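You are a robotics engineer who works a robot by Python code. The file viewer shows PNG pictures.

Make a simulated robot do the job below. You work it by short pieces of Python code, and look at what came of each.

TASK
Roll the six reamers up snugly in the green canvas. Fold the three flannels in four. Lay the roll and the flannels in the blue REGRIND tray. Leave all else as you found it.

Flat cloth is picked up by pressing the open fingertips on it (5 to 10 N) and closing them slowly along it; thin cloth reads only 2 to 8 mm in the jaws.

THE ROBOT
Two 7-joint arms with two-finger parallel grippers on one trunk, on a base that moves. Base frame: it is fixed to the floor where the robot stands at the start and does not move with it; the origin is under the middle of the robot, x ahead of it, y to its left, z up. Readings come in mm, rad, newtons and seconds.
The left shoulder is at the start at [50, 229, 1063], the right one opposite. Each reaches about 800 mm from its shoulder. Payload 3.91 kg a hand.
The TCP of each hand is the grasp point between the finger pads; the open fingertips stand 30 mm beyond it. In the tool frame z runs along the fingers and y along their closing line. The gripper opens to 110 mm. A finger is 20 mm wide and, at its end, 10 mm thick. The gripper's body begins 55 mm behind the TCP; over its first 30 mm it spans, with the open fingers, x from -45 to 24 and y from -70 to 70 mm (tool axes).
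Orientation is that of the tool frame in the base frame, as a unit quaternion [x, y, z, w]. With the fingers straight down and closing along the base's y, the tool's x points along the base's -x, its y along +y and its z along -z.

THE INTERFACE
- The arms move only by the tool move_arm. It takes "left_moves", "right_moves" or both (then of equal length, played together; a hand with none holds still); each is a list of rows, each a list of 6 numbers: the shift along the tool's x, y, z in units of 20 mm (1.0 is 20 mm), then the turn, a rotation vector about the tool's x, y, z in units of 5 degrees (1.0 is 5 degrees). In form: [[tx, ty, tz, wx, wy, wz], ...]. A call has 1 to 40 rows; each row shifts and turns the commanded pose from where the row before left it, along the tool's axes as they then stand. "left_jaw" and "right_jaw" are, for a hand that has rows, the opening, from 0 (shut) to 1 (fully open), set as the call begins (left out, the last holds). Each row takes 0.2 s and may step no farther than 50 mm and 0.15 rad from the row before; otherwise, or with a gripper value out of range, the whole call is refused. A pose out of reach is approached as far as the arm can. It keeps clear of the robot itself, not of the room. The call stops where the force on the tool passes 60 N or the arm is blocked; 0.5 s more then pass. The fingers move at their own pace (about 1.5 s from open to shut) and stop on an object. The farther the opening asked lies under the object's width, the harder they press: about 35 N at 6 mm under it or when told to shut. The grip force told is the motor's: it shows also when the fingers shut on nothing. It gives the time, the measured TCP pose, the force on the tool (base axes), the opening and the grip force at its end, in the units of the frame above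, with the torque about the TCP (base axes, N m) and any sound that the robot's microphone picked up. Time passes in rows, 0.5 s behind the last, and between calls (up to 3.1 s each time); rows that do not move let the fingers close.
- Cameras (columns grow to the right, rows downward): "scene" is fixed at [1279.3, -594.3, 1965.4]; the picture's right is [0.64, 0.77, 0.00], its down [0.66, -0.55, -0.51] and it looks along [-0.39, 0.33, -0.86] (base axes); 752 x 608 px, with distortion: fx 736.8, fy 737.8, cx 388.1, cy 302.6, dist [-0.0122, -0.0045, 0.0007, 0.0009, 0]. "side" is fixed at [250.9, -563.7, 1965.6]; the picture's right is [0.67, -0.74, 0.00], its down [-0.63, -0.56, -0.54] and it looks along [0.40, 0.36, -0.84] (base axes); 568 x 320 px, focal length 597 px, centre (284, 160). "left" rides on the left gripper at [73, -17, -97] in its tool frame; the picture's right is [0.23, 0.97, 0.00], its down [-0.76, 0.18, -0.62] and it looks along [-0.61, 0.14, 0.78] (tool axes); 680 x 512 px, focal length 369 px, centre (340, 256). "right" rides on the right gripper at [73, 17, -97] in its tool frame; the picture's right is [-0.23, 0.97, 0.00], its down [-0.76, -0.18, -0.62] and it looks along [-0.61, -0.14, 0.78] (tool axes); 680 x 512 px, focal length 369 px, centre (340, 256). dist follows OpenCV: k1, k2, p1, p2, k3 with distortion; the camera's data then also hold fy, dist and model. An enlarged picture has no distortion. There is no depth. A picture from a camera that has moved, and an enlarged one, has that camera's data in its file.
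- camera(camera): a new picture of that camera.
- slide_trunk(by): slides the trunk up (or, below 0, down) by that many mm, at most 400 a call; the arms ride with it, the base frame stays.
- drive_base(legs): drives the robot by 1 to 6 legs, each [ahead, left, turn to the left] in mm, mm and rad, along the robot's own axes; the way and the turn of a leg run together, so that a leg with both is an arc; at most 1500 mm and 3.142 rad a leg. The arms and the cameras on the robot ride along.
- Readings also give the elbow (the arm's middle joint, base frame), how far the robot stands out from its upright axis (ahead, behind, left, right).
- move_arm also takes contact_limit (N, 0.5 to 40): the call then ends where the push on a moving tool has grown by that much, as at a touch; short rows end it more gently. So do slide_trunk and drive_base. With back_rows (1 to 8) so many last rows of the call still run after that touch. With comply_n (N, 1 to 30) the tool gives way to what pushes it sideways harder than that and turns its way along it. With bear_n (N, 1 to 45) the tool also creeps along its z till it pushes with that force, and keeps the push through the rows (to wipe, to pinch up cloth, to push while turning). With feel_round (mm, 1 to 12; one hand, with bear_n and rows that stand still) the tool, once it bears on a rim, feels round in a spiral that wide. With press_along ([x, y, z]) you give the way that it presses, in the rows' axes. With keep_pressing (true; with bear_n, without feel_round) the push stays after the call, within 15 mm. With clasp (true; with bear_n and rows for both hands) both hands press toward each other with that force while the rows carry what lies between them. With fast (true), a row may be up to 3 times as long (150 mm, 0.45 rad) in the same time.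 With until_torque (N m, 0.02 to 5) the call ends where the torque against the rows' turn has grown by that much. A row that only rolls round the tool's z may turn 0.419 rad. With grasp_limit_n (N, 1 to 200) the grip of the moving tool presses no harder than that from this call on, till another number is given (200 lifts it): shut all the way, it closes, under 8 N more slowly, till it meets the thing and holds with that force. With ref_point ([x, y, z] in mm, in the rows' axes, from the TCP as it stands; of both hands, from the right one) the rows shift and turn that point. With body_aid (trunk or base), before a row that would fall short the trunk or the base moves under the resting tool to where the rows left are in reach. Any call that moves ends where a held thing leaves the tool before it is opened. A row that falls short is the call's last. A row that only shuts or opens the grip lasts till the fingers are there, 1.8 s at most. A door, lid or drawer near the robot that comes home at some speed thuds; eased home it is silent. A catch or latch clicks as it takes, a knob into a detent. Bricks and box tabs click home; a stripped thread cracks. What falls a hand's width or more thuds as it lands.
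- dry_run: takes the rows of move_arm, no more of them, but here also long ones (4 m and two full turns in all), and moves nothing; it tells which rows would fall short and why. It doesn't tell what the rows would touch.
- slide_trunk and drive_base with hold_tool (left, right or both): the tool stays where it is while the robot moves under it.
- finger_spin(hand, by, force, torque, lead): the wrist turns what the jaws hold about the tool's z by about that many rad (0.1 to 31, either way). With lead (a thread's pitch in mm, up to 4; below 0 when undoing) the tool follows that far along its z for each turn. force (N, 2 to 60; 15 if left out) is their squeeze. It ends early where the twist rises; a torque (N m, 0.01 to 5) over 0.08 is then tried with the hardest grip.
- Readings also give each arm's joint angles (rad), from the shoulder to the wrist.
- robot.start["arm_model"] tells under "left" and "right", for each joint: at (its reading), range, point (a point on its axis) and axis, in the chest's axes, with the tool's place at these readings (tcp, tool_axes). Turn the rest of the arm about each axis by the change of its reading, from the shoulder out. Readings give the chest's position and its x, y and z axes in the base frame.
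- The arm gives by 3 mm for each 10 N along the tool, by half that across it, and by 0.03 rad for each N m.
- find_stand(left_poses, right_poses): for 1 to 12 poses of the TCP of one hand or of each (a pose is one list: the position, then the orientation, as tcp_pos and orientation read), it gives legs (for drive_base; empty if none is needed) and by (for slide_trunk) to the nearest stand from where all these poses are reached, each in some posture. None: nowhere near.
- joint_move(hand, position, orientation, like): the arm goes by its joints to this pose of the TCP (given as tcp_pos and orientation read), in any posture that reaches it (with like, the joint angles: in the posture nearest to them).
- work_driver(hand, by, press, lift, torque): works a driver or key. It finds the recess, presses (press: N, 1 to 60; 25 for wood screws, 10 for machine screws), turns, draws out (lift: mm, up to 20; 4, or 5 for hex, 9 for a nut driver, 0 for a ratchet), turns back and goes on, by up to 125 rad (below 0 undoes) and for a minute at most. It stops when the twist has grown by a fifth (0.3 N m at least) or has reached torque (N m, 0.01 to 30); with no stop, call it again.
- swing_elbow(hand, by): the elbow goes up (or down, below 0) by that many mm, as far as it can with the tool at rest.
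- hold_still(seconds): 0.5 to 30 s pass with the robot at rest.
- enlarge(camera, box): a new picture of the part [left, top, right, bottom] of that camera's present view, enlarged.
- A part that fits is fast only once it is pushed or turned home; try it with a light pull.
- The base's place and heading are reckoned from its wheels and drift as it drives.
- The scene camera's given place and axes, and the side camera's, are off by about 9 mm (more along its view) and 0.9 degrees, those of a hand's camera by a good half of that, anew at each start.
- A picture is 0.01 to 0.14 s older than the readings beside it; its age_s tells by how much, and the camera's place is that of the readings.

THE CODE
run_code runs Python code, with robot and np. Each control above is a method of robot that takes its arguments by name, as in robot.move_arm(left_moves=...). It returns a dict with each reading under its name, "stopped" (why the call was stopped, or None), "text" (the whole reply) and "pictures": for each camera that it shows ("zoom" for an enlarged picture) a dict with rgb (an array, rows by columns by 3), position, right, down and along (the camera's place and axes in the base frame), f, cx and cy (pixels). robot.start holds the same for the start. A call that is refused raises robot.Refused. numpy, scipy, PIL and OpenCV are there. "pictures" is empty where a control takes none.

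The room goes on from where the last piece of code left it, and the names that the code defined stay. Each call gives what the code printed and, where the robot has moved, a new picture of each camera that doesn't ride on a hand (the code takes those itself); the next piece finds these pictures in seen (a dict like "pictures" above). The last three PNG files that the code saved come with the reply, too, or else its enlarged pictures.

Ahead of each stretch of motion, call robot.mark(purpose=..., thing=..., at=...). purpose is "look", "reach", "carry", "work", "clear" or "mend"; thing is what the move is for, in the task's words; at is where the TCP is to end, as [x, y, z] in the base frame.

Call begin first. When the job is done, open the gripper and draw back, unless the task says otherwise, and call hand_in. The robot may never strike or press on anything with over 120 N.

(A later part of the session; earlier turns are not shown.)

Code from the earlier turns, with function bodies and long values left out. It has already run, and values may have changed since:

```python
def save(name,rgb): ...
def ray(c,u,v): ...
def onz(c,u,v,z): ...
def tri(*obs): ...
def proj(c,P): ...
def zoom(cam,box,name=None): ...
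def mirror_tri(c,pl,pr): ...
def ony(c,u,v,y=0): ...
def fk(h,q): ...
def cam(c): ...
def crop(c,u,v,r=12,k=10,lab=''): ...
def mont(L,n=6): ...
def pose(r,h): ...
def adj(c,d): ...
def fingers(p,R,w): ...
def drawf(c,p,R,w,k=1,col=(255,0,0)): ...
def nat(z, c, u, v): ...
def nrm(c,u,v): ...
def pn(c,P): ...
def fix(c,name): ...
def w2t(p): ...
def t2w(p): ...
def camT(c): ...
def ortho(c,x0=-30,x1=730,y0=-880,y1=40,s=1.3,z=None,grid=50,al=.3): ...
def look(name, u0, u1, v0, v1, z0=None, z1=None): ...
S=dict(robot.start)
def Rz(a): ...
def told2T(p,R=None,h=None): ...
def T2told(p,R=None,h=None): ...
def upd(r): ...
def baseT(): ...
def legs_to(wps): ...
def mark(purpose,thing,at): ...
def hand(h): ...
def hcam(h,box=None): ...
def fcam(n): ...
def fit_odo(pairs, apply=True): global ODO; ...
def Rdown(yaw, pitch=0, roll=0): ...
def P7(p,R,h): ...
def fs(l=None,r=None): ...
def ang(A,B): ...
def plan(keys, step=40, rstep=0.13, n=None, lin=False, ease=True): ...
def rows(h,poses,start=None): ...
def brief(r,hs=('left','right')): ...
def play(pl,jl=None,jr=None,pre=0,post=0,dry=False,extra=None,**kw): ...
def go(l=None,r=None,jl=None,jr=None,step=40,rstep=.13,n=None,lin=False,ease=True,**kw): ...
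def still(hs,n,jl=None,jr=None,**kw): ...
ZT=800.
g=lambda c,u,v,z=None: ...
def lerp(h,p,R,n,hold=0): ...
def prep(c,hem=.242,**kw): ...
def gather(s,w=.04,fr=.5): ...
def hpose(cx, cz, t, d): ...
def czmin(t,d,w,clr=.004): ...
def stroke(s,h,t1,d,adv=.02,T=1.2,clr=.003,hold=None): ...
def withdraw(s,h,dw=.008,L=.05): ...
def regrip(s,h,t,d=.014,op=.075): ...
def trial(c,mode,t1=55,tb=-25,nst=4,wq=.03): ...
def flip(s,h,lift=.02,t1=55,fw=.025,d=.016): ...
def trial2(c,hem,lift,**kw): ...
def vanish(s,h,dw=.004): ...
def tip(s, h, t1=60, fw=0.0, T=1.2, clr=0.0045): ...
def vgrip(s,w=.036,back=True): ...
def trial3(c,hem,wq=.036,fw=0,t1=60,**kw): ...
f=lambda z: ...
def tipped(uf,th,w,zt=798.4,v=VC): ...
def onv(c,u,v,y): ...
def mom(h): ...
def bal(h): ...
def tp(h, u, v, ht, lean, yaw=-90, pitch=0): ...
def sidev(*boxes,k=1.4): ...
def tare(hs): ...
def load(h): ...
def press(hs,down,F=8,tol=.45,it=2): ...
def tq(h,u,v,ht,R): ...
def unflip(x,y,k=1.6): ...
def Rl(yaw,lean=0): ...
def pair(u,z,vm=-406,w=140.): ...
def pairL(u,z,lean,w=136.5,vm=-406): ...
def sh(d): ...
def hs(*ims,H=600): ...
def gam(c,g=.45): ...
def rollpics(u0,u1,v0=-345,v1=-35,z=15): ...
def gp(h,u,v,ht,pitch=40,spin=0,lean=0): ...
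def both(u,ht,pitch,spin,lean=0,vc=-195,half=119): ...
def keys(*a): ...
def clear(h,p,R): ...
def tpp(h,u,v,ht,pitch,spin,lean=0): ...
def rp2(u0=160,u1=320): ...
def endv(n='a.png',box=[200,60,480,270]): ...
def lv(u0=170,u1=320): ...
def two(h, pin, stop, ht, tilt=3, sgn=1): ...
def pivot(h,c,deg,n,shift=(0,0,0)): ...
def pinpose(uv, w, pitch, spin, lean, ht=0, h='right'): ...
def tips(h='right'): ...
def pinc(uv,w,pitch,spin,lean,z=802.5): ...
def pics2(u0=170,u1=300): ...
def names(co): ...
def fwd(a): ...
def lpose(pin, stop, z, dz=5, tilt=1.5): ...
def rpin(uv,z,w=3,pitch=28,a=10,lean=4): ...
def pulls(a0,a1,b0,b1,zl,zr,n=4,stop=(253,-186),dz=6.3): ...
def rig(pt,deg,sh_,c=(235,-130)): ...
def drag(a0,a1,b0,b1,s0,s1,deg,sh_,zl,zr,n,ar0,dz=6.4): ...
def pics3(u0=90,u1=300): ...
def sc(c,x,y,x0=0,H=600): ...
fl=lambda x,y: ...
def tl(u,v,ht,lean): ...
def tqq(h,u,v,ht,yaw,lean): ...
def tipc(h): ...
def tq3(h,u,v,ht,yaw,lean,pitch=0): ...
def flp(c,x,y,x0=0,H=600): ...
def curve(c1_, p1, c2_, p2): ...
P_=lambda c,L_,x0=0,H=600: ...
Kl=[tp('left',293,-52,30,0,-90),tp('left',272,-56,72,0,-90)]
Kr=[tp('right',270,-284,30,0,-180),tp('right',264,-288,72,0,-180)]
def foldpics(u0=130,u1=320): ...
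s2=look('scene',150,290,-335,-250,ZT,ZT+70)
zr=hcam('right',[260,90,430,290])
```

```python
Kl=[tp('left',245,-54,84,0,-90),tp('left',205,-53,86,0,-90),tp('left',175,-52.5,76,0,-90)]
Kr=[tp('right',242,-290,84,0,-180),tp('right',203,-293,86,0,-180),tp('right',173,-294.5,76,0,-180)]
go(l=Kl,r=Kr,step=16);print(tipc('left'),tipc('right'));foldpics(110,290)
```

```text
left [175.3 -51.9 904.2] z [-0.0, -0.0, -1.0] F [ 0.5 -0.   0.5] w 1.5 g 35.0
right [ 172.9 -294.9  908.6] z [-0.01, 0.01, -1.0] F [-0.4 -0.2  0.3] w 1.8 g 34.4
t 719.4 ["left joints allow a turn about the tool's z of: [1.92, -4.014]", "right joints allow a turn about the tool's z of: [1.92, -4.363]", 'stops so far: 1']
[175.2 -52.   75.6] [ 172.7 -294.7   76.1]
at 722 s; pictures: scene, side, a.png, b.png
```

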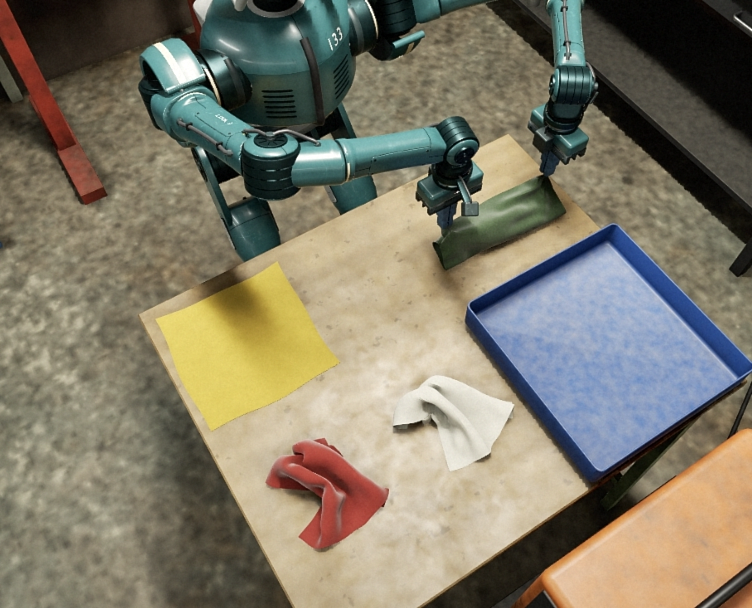

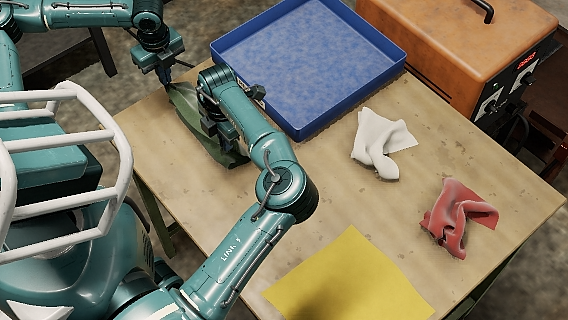

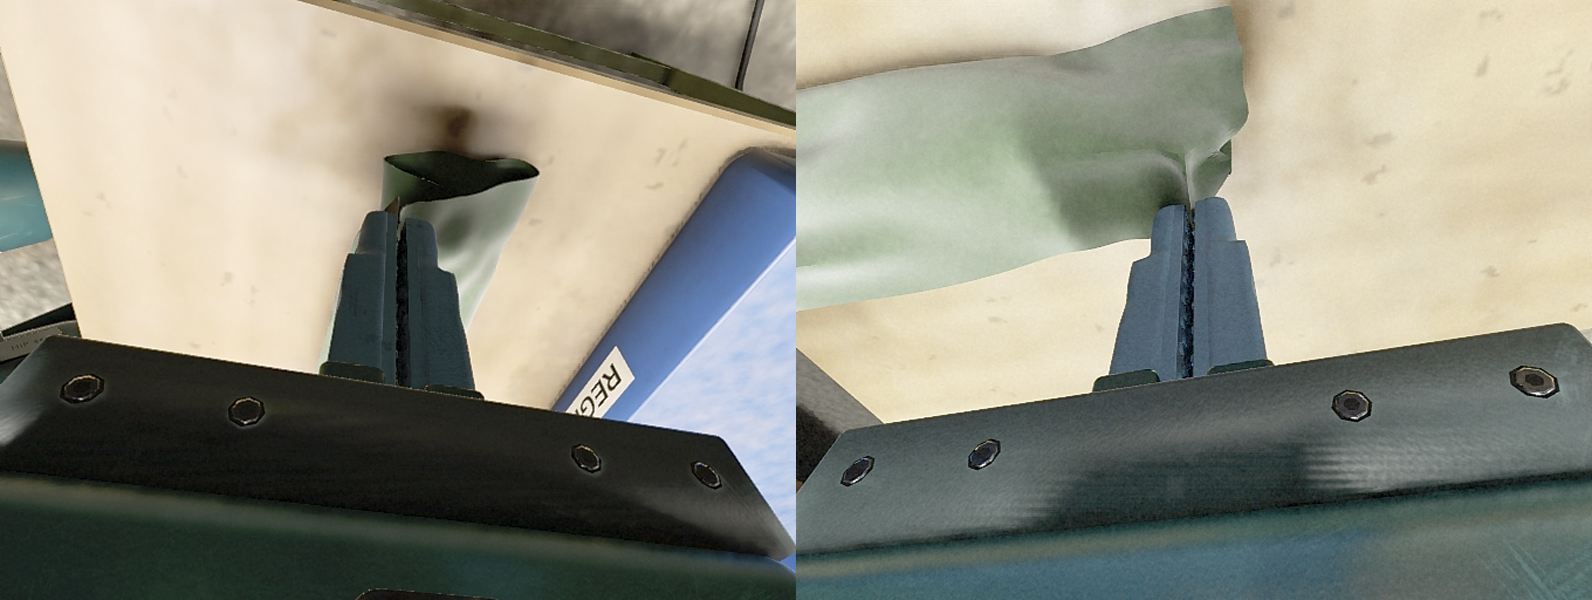

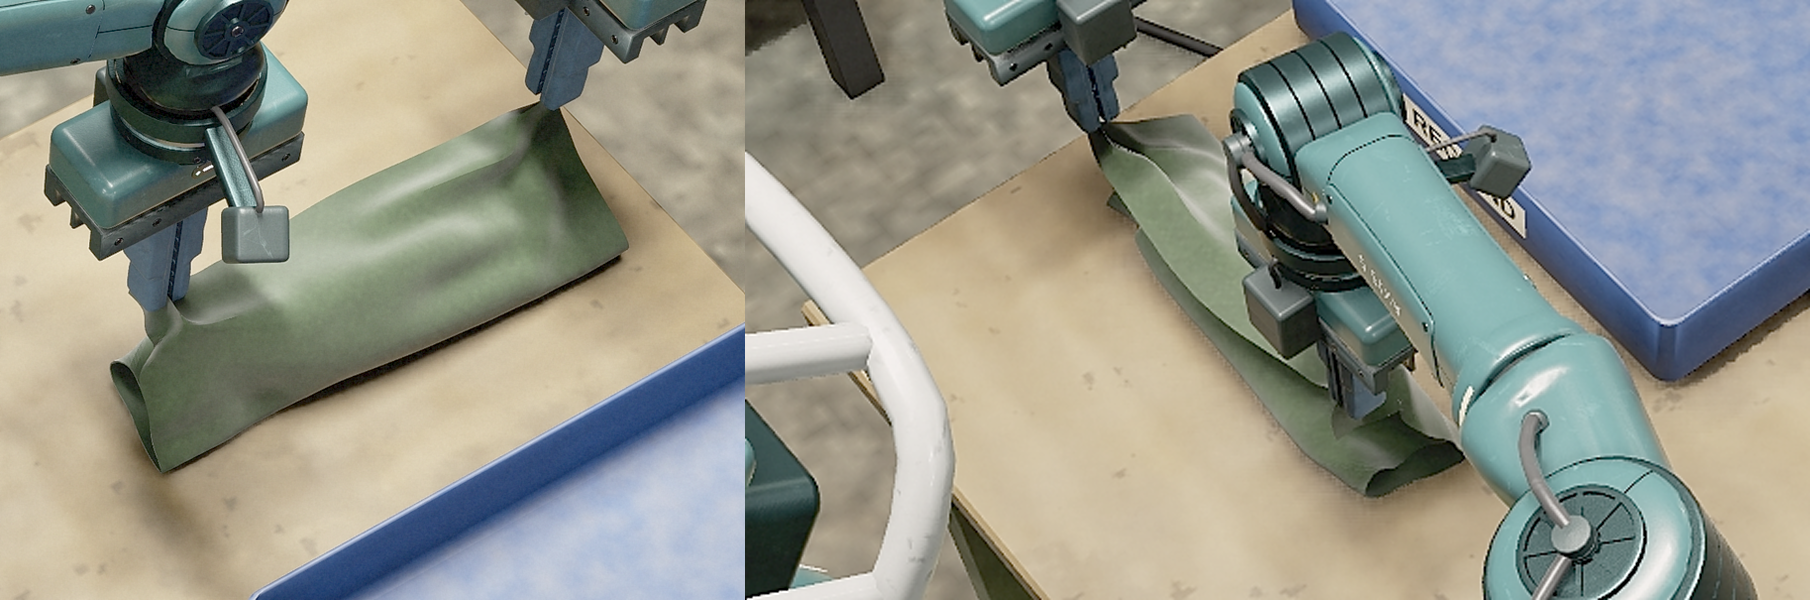

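```python
Kl=[tp('left',150,-51,62,0,-90),tp('left',130,-50.5,42,0,-90),tp('left',119,-50.5,24,0,-90)]
Kr=[tp('right',148,-297,62,0,-180),tp('right',128,-298,42,0,-180),tp('right',117,-298,24,0,-180)]
go(l=Kl,r=Kr,step=12);print(tipc('left'),tipc('right'));foldpics(90,260)
c1=look('scene',90,260,-340,-20);save('c.png',gam({'rgb':ortho(c1,80,260,-345,-15,3.2,ZT+10,10,.12)},.7))
```

```text
left [119.1 -49.7 852.7] z [-0.0, 0.0, -1.0] F [ 0.8 -0.   0.7] w 1.5 g 35.1
right [ 117.4 -298.4  856.5] z [0.0, 0.0, -1.0] F [-0.2  0.1  0.3] w 1.8 g 35.1
t 727.1 ["left joints allow a turn about the tool's z of: [2.094, -3.84]", "right joints allow a turn about the tool's z of: [1.745, -4.538]", 'stops so far: 1']
[119.1 -49.7  24.1] [ 117.4 -298.4   24. ]
at 730 s; pictures: scene, side, a.png, b.png, c.png
```

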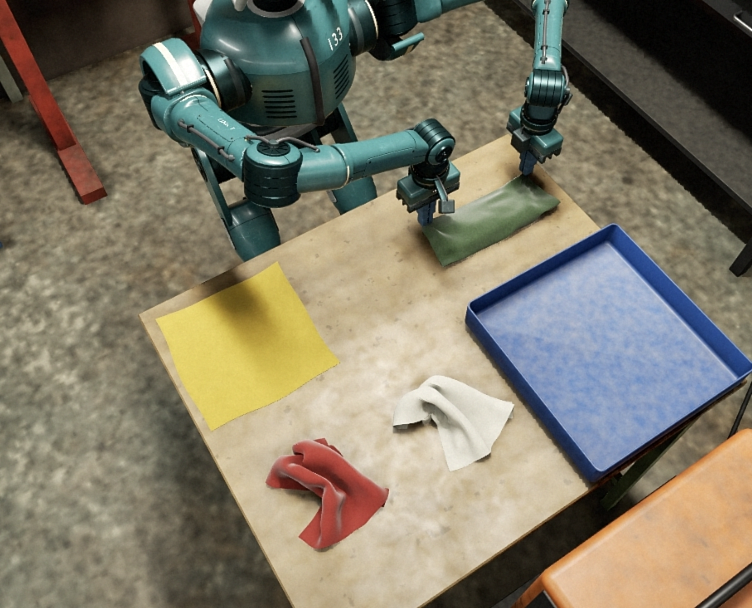

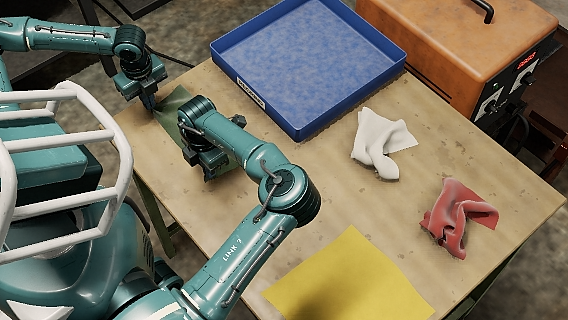

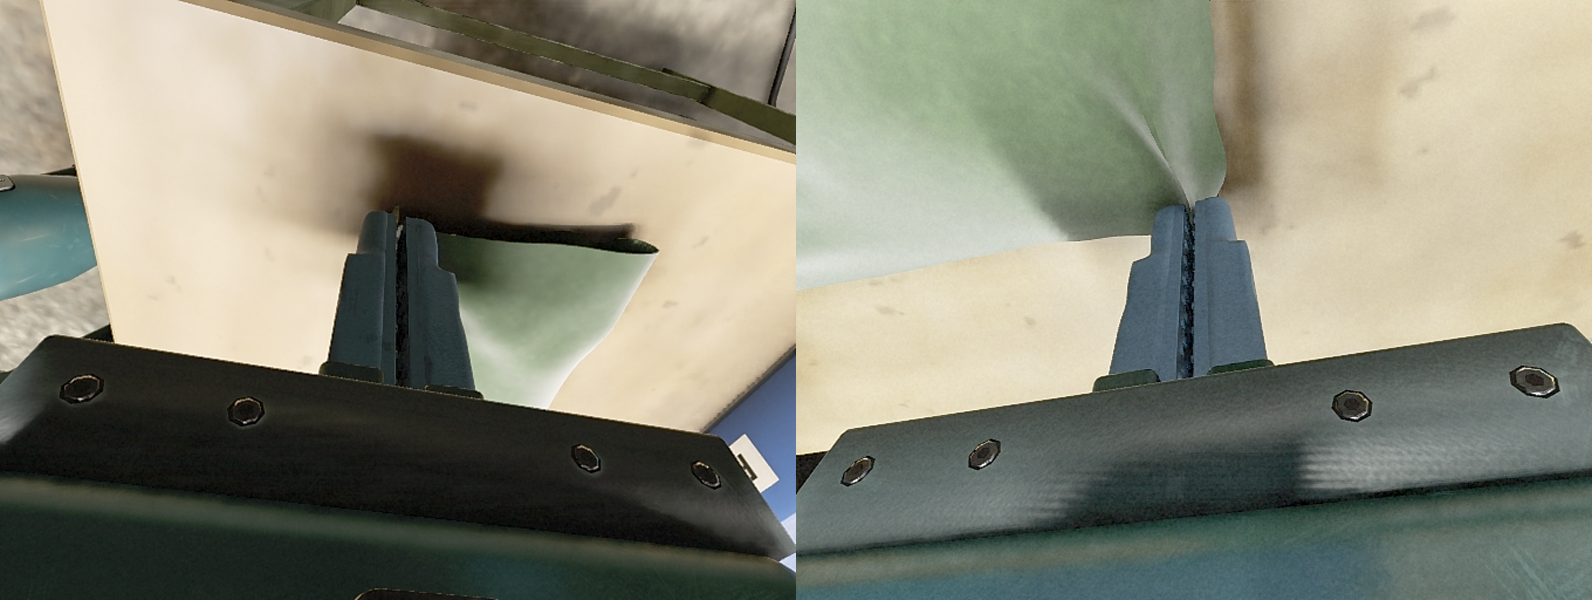

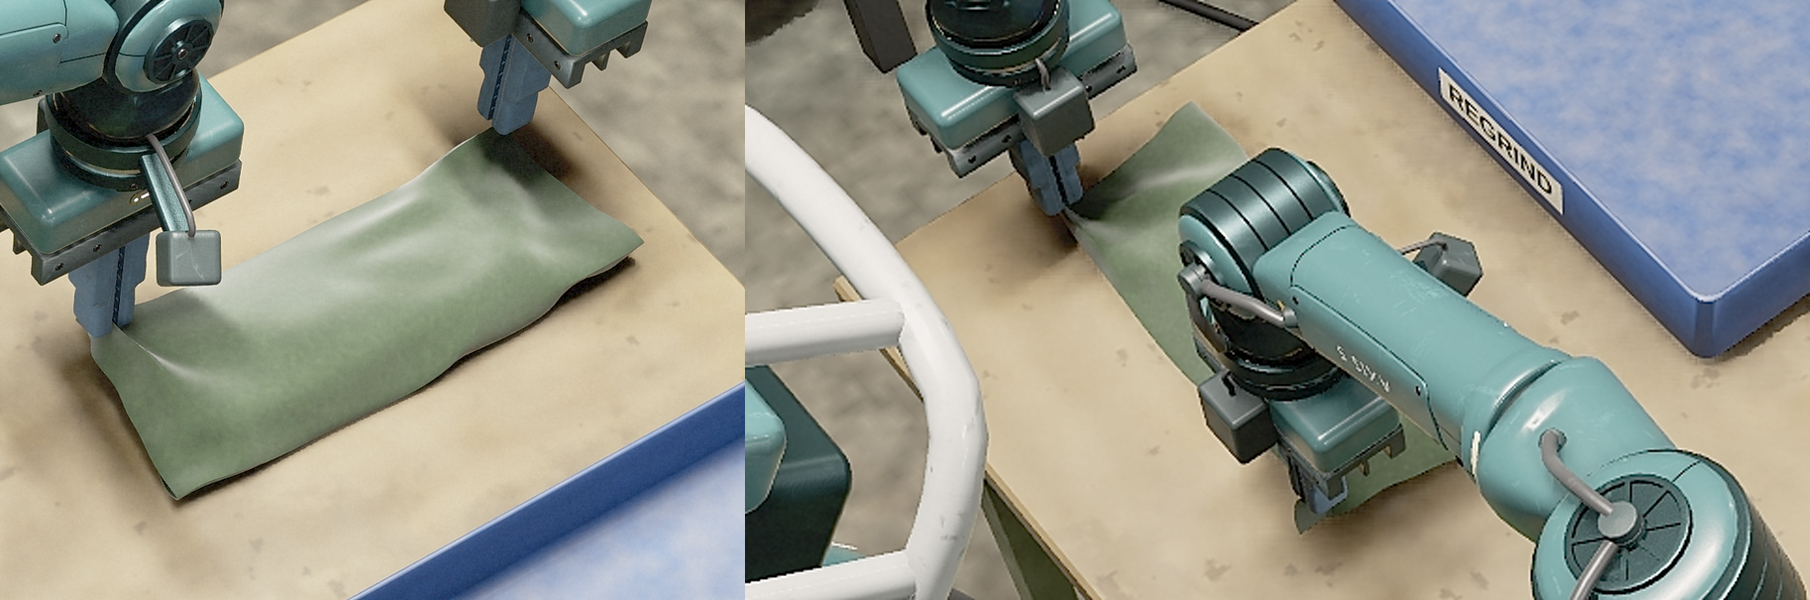

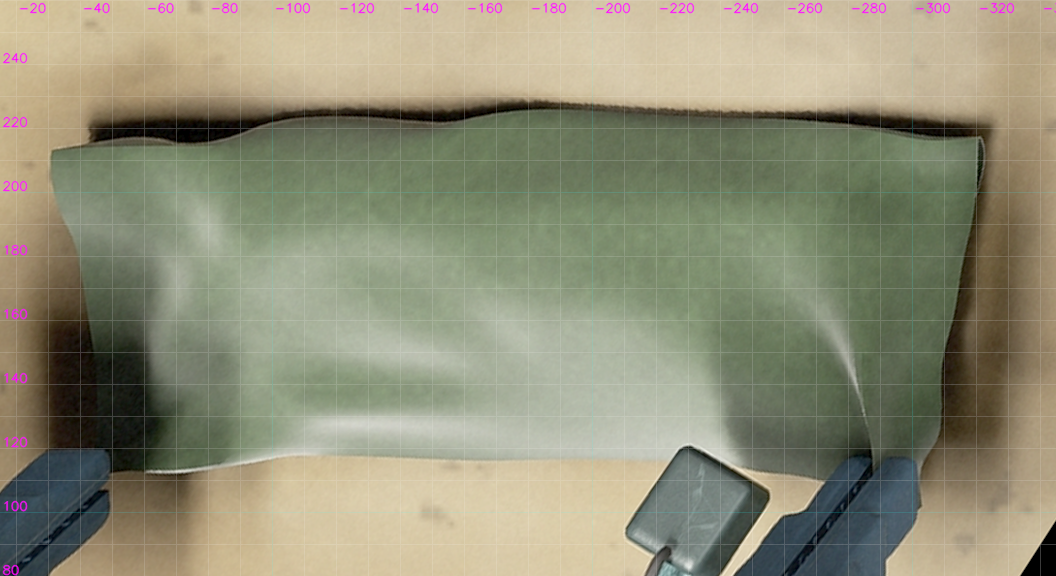

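```python
import inspect
print(tipc('left'),tipc('right'))
foldpics(80,260)
```

```text
[119.1 -49.7  24.1] [ 117.4 -298.4   24. ]
at 735 s; pictures: a.png, b.png
```

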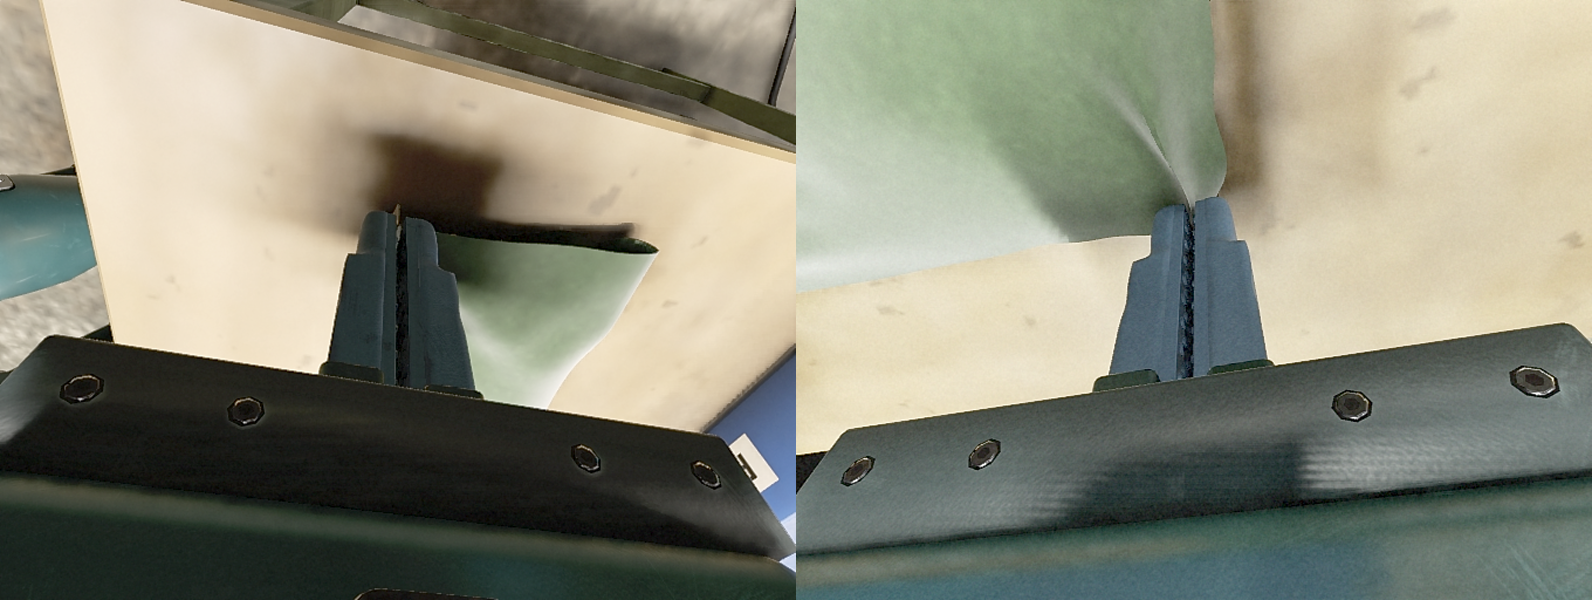

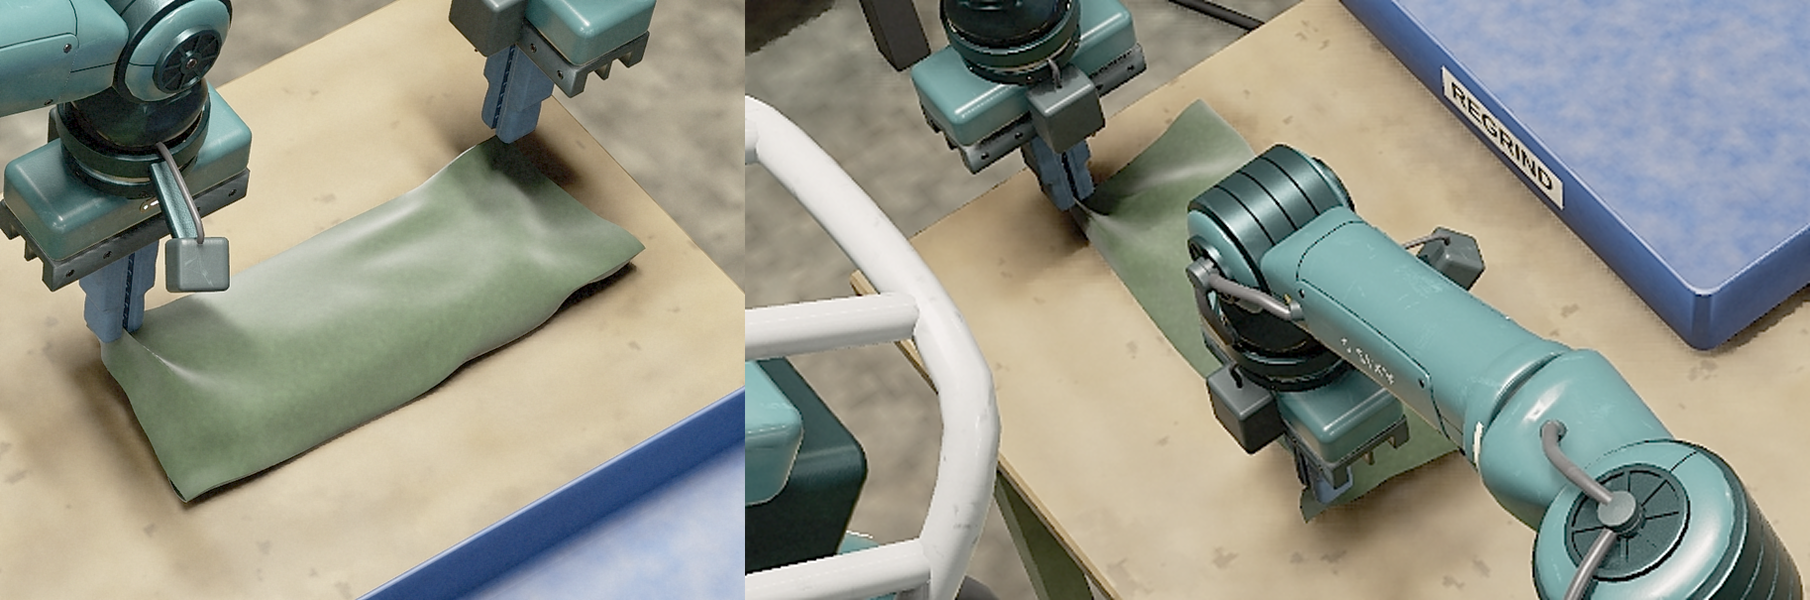

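```python
F0={h:np.array(S[h+'_wrist_force']) for h in('left','right')}
print(F0)
mark('work','green canvas',(108,-46,ZT+45))
pL,RL=hand('left');pr,Rr=hand('right')
r=go(l=[(pL+[-10,4,-9],RL)],r=[(pr+[-10,-1.5,-9],Rr)],n=6,post=2)
for h in F0: print(h,tipc(h),np.array(S[h+'_wrist_force'])-F0[h])
foldpics(80,260)
```

```text
{'left': array([ 0.8, -0.1,  0.7]), 'right': array([-0.2,  0.1,  0.3])}
left [109.2 -46.6 843.9] z [0.0, 0.0, -1.0] F [ 0.8 -0.8  0.6] w 1.5 g 34.8
right [ 108.2 -299.2  846.9] z [0.0, 0.0, -1.0] F [0.2 0.6 0.5] w 1.8 g 35.0
t 737.1 ["left joints allow a turn about the tool's z of: [2.094, -3.84]", "right joints allow a turn about the tool's z of: [1.396, -4.538]", 'stops so far: 1']
left [109.3 -46.6  15.3] [-0.1 -0.8 -0.1]
right [ 108.2 -299.2   14.4] [0.5 0.5 0.2]
at 739 s; pictures: scene, side, a.png, b.png
```

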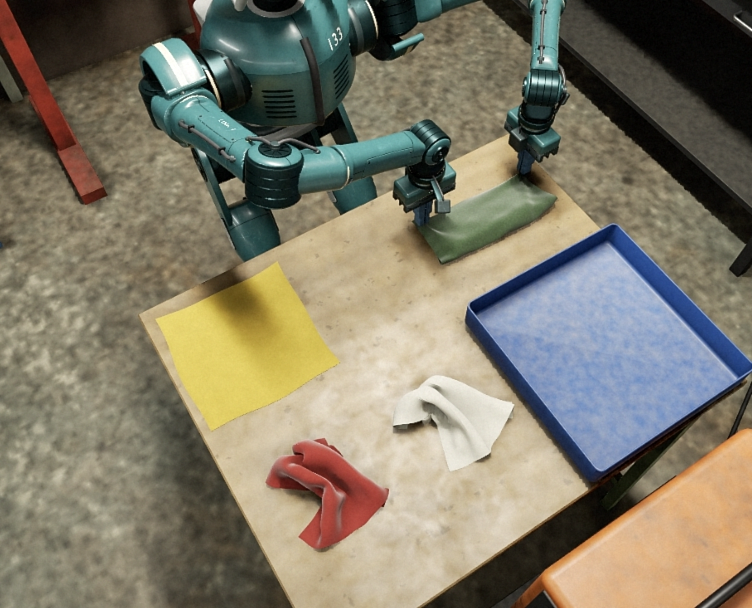

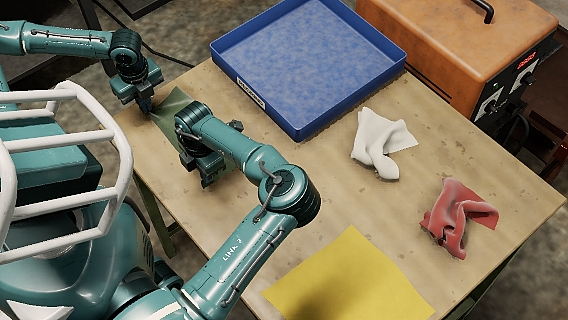

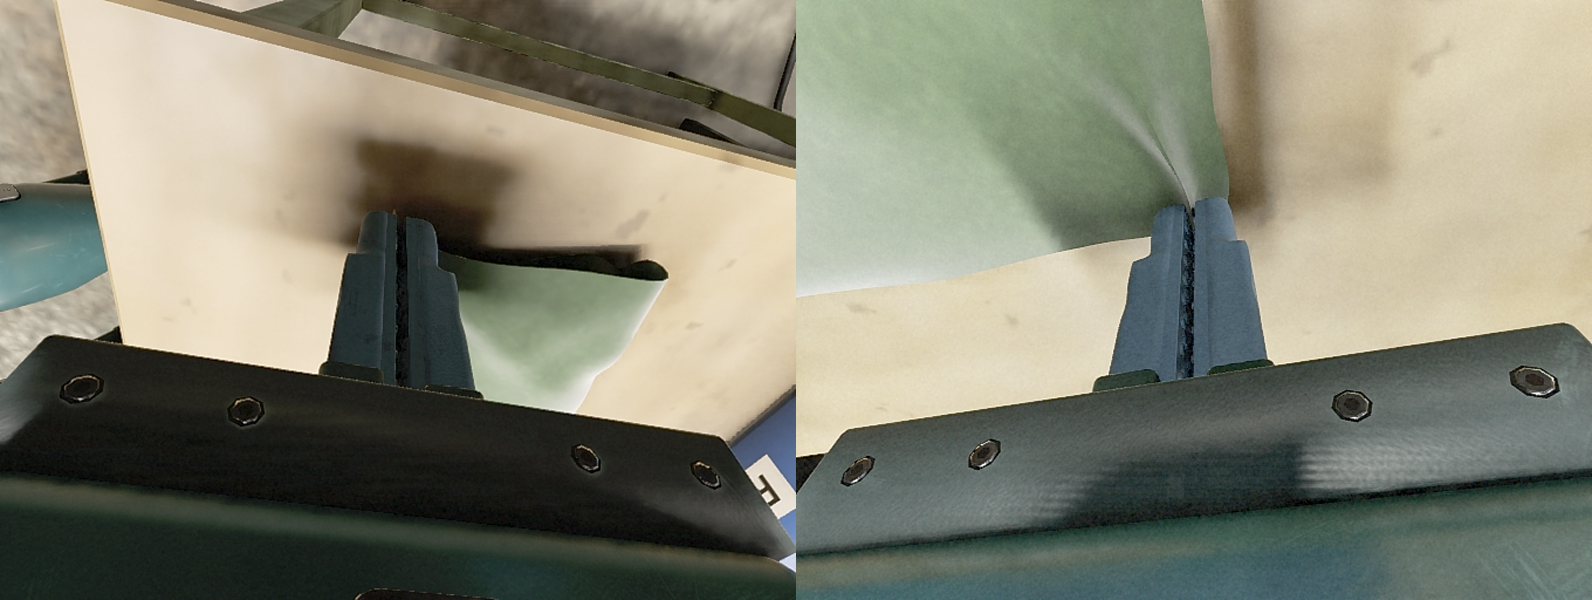

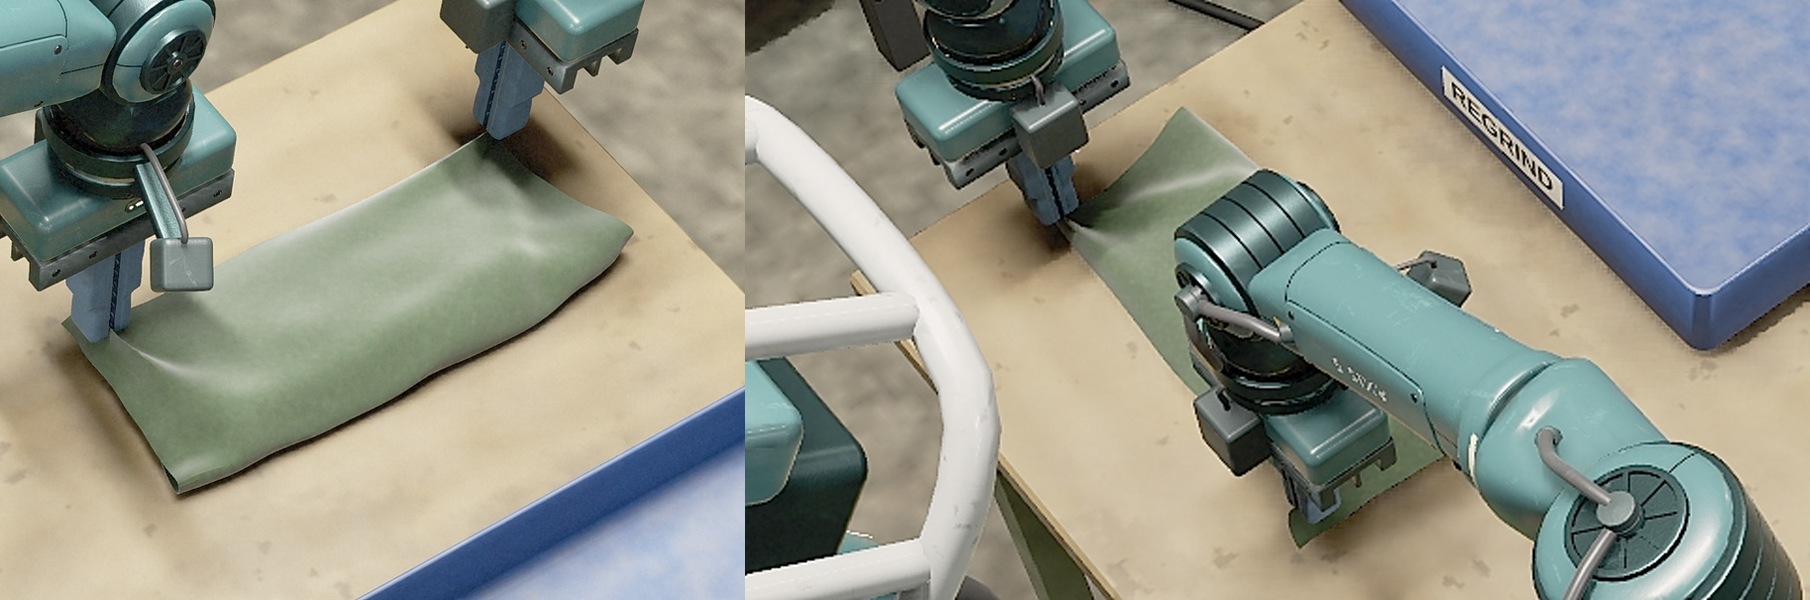

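```python
mark('work','green canvas',(96,-44,ZT+38))
pL,RL=hand('left');pr,Rr=hand('right')
r=go(l=[(pL+[-11,3,-4],RL)],r=[(pr+[-11,-1.5,-3],Rr)],n=6,post=2)
for h in F0: print(h,tipc(h),np.array(S[h+'_wrist_force'])-F0[h])
foldpics(80,260)
```

```text
left [ 97.9 -43.3 839. ] z [0.0, -0.0, -1.0] F [ 1.2 -3.   1.1] w 1.5 g 35.1
right [  96.3 -300.7  844.6] z [-0.0, 0.0, -1.0] F [0.4 3.3 0.7] w 1.8 g 35.3
t 741.2 ["left joints allow a turn about the tool's z of: [2.094, -3.84]", "right joints allow a turn about the tool's z of: [1.396, -4.712]", 'stops so far: 1']
left [ 97.9 -43.4  10.4] [ 0.1 -3.   0.4]
right [  96.3 -300.5   12.1] [1.  3.1 0.4]
at 743 s; pictures: scene, side, a.png, b.png
```

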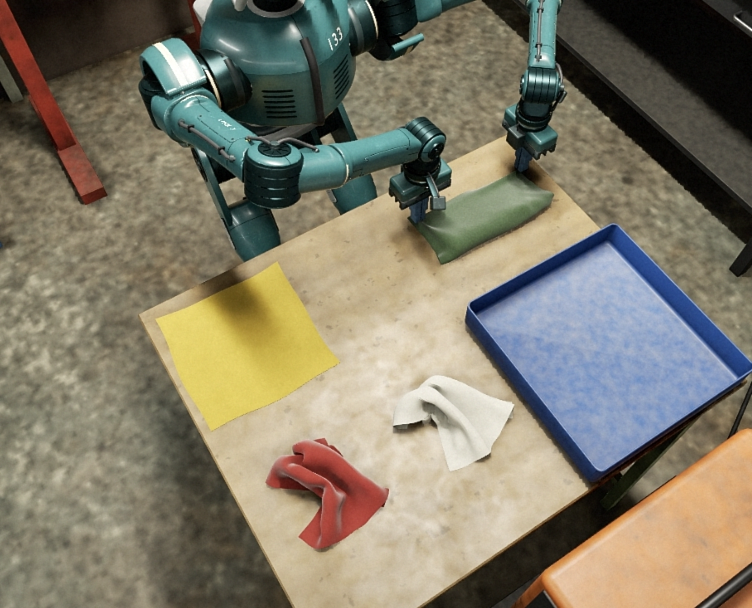

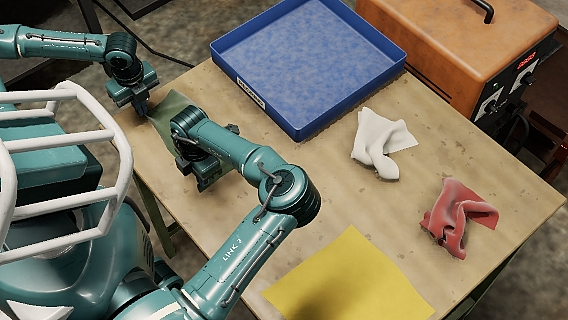

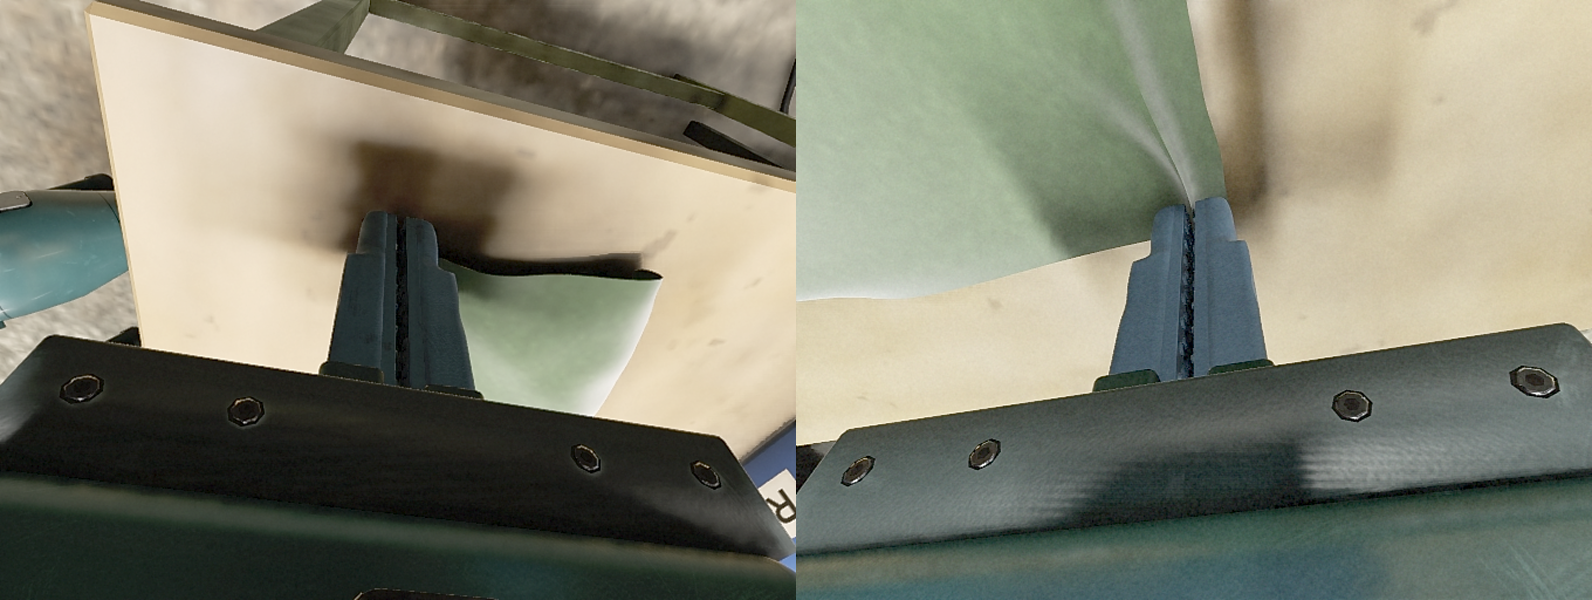

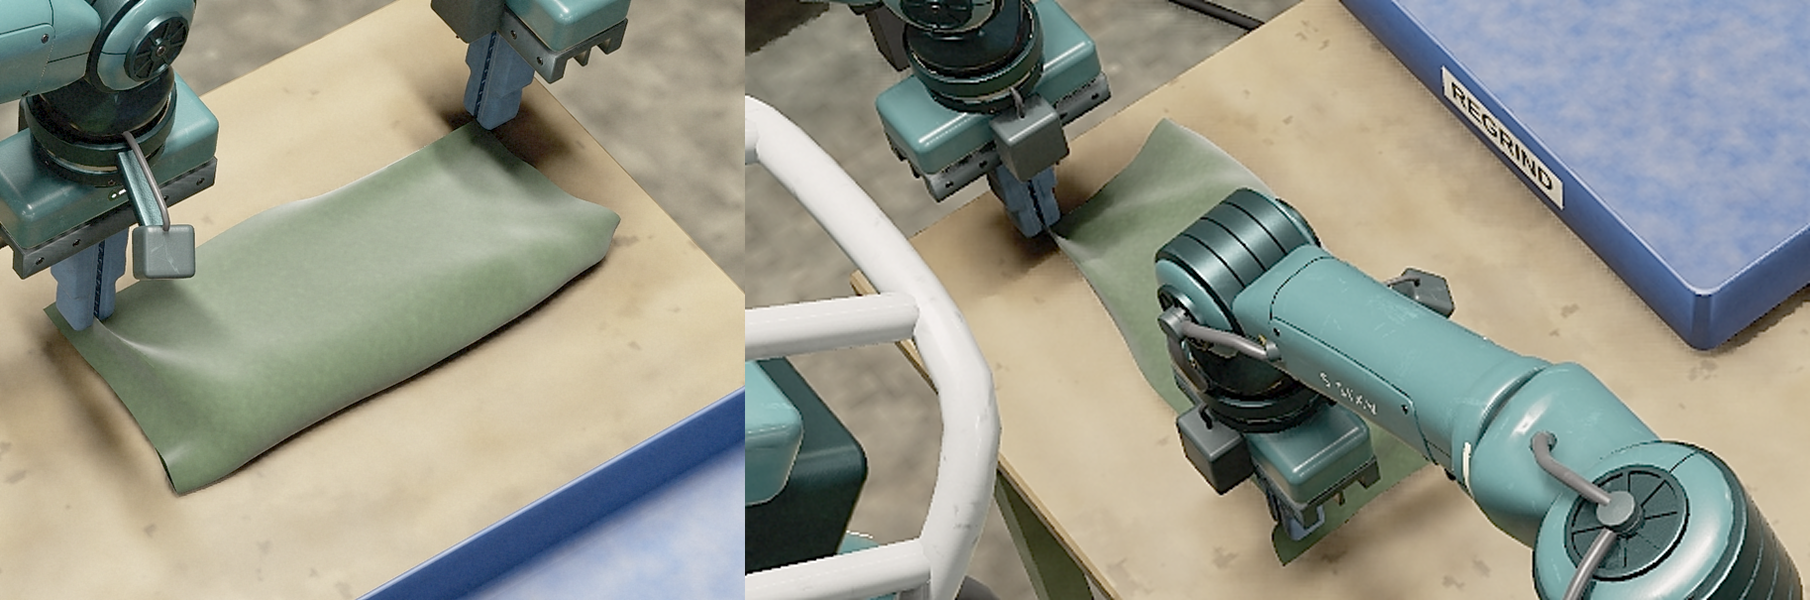

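```python
c1=look('scene',60,260,-345,-20);c2=look('side',60,260,-345,-20)
save('b.png',np.vstack([gam({'rgb':ortho(c1,60,260,-350,-20,4,ZT+10,10,.12)},.6),gam({'rgb':ortho(c2,60,260,-350,-20,4,ZT+8,10,.12)},.6)]))
cr=hcam('right');cl=hcam('left')
save('a.png',hs(gam(hcam('left',[330,150,630,380]),.4),gam(hcam('right',[0,0,680,512]),.7)))
```

```text
at 750 s; pictures: b.png, a.png
```

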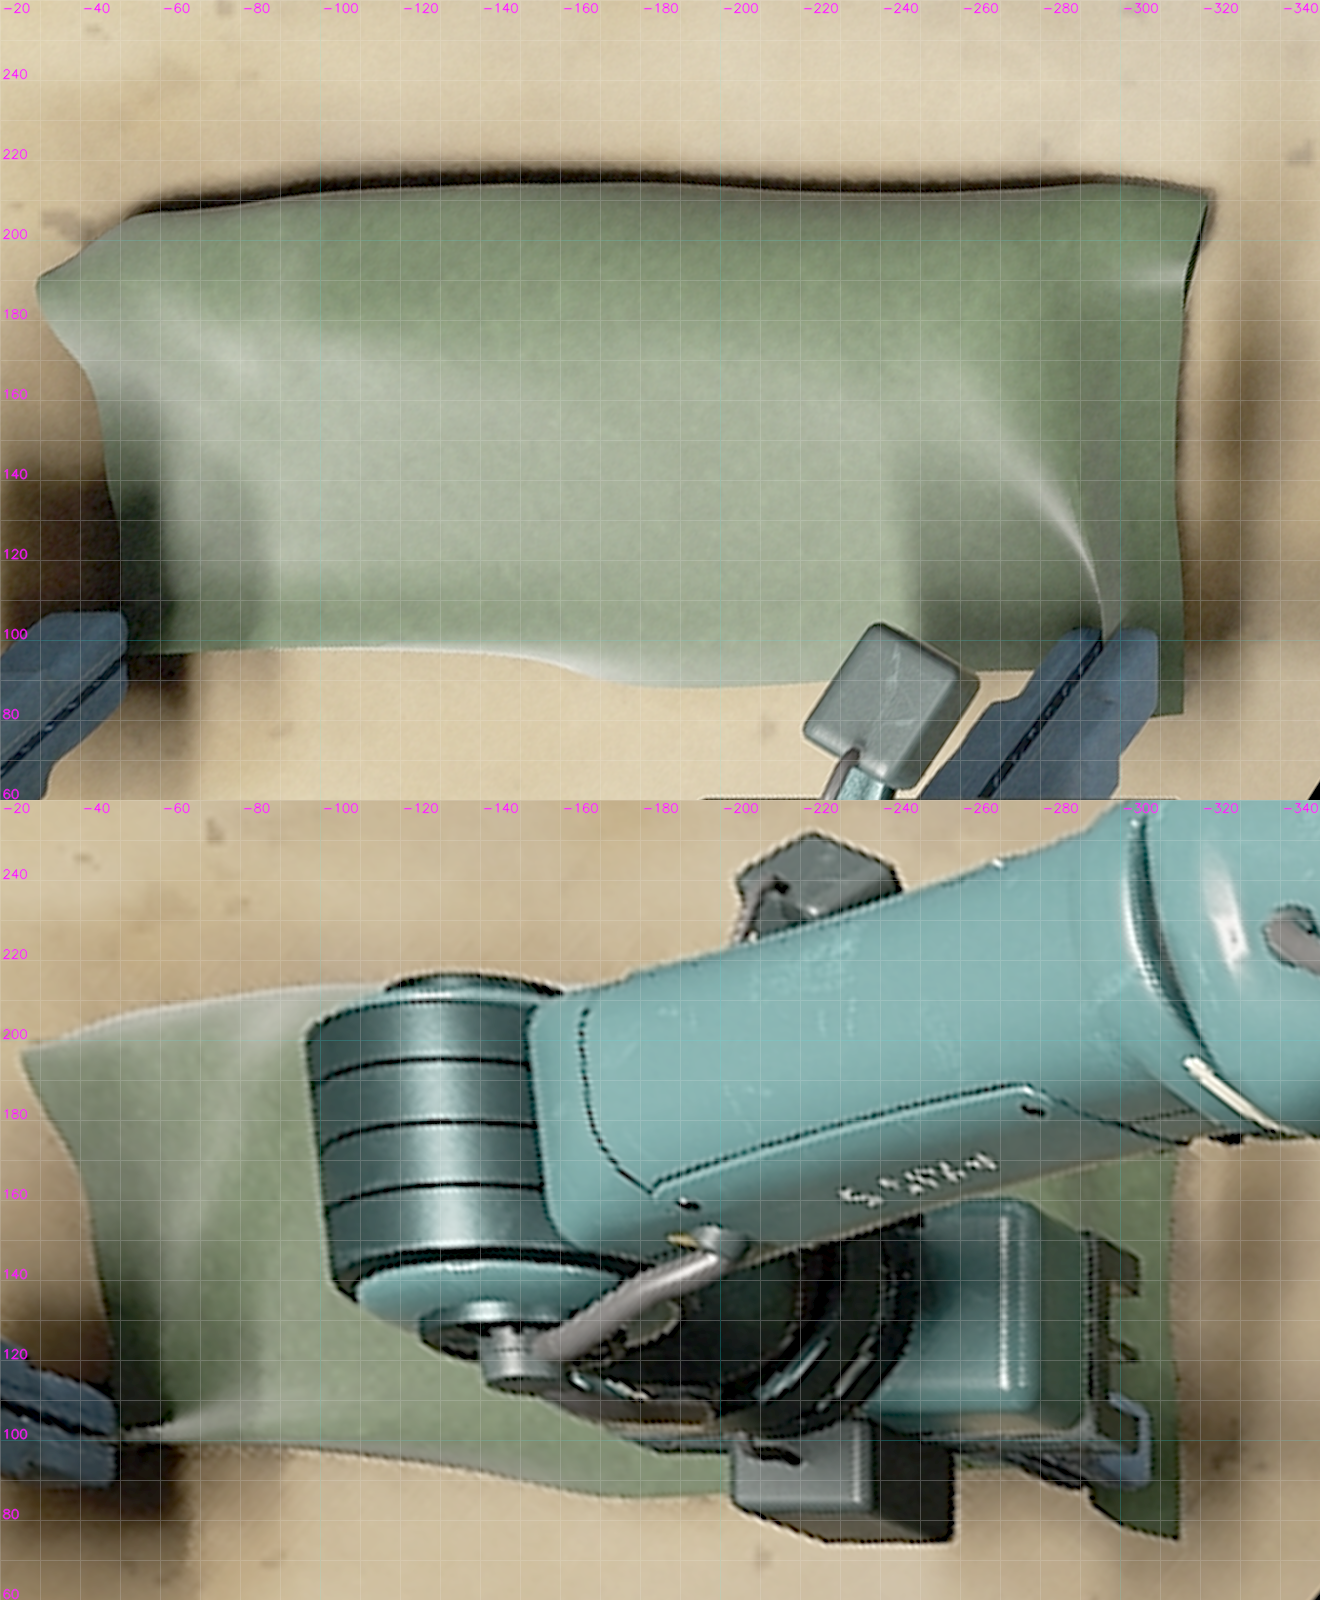

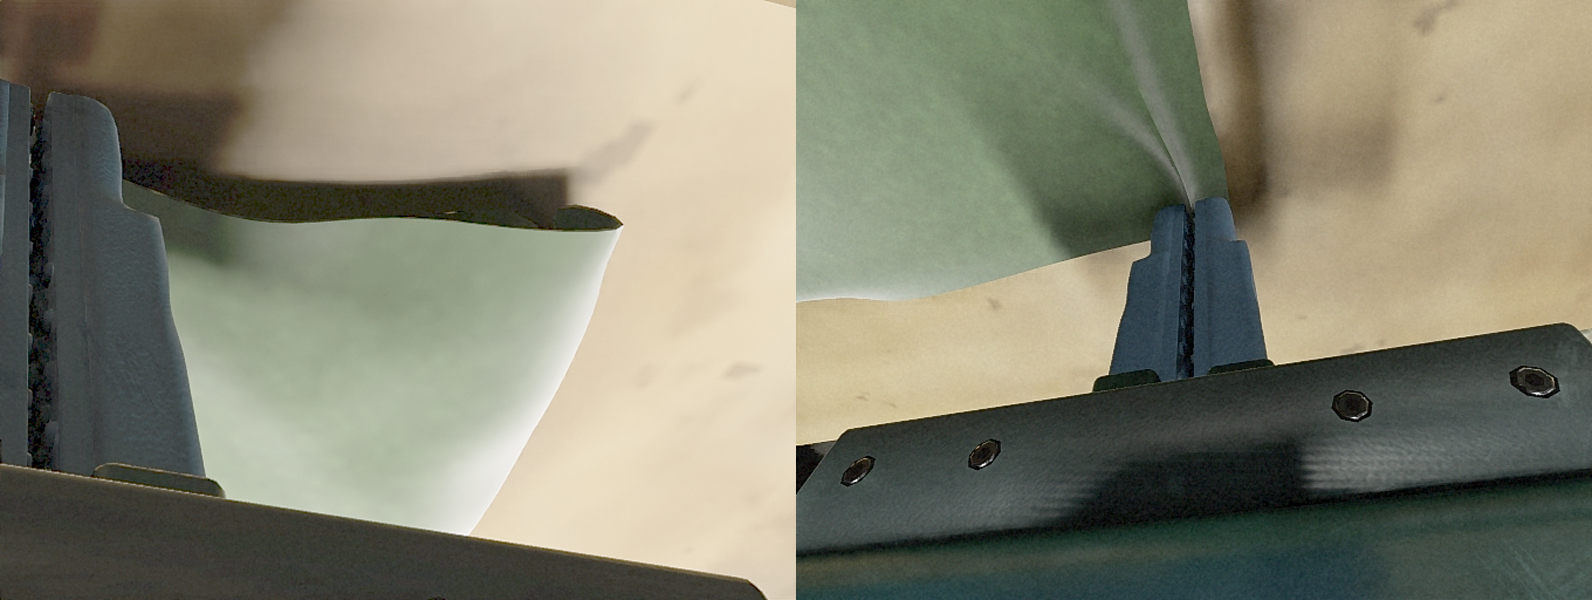

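```python
mark('clear','green canvas',(100,-46,ZT+35))
pL,RL=hand('left');pr,Rr=hand('right')
r=go(l=[(pL+[3,-3,-6],RL)],r=[(pr+[3,2,-7],Rr)],n=3)
r=still(['left','right'],3,jl=22,jr=30)
mark('reach','ends of the roll',(182,-78,ZT+95))
pL,RL=hand('left');pr,Rr=hand('right')
Kl=[(pL+[-4,5,22],RL),(pL+[15,0,55],RL),tpp('left',182,-76,62,0,0)]
Kr=[(pr+[-3,0,22],Rr),(pr+[10,0,55],Rdown(-165)),tpp('right',182,-302,62,0,0)]
o=go(l=Kl,r=Kr,dry=True,step=[14,25,30])
if 'every row' in o['text']:
    pl=plan({'left':Kl,'right':Kr},step=[14,25,30])
    r=play({h:pl[h][:3] for h in pl})
    r=play({h:pl[h][3:] for h in pl},jl=74,jr=74)
pics3(70,260)
```

```text
left [101.1 -46.1 834.7] z [0.0, 0.0, -1.0] F [-0.3 -0.1  3.8] w 1.5 g 35.3
right [  99.5 -298.8  837.7] z [0.0, 0.0, -1.0] F [-0.1  0.6  0.4] w 1.8 g 34.6
t 750.8 ["left joints allow a turn about the tool's z of: [2.094, -3.84]", "right joints allow a turn about the tool's z of: [1.396, -4.538]", 'stops so far: 1']
left [101.1 -45.8 833.9] z [0.0, 0.0, -1.0] F [ 0.5 -0.1  0.8] w 21.6 g 0.1
right [  99.6 -298.8  837.8] z [0.0, 0.0, -1.0] F [-0.5 -0.2  0.4] w 30.0 g 0.1
t 752.2 ["left joints allow a turn about the tool's z of: [2.094, -3.84]", "right joints allow a turn about the tool's z of: [1.396, -4.538]", 'stops so far: 1']
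16 rows: every row is in reach
left [100.6 -42.2 867.7] z [0.0, 0.0, -1.0] F [0.2 0.2 0.3] w 21.6 g 0.0
right [  99.2 -299.1  871.7] z [0.0, 0.0, -1.0] F [-0.5  0.   0. ] w 30.0 g 0.1
t 753.3 ["left joints allow a turn about the tool's z of: [2.094, -3.84]", "right joints allow a turn about the tool's z of: [1.745, -4.538]", 'stops so far: 1']
left [181.7 -75.9 890.7] z [-0.0, 0.0, -1.0] F [0.  0.5 0.4] w 73.8 g 0.1
right [ 182.  -301.7  894.2] z [0.0, -0.0, -1.0] F [-0.7 -0.2  0.3] w 74.4 g 0.1
t 756.3 ["left joints allow a turn about the tool's z of: [2.094, -3.84]", "right joints allow a turn about the tool's z of: [3.491, -2.793]", 'stops so far: 1']
at 756 s; pictures: scene, side, a.png, b.png
```

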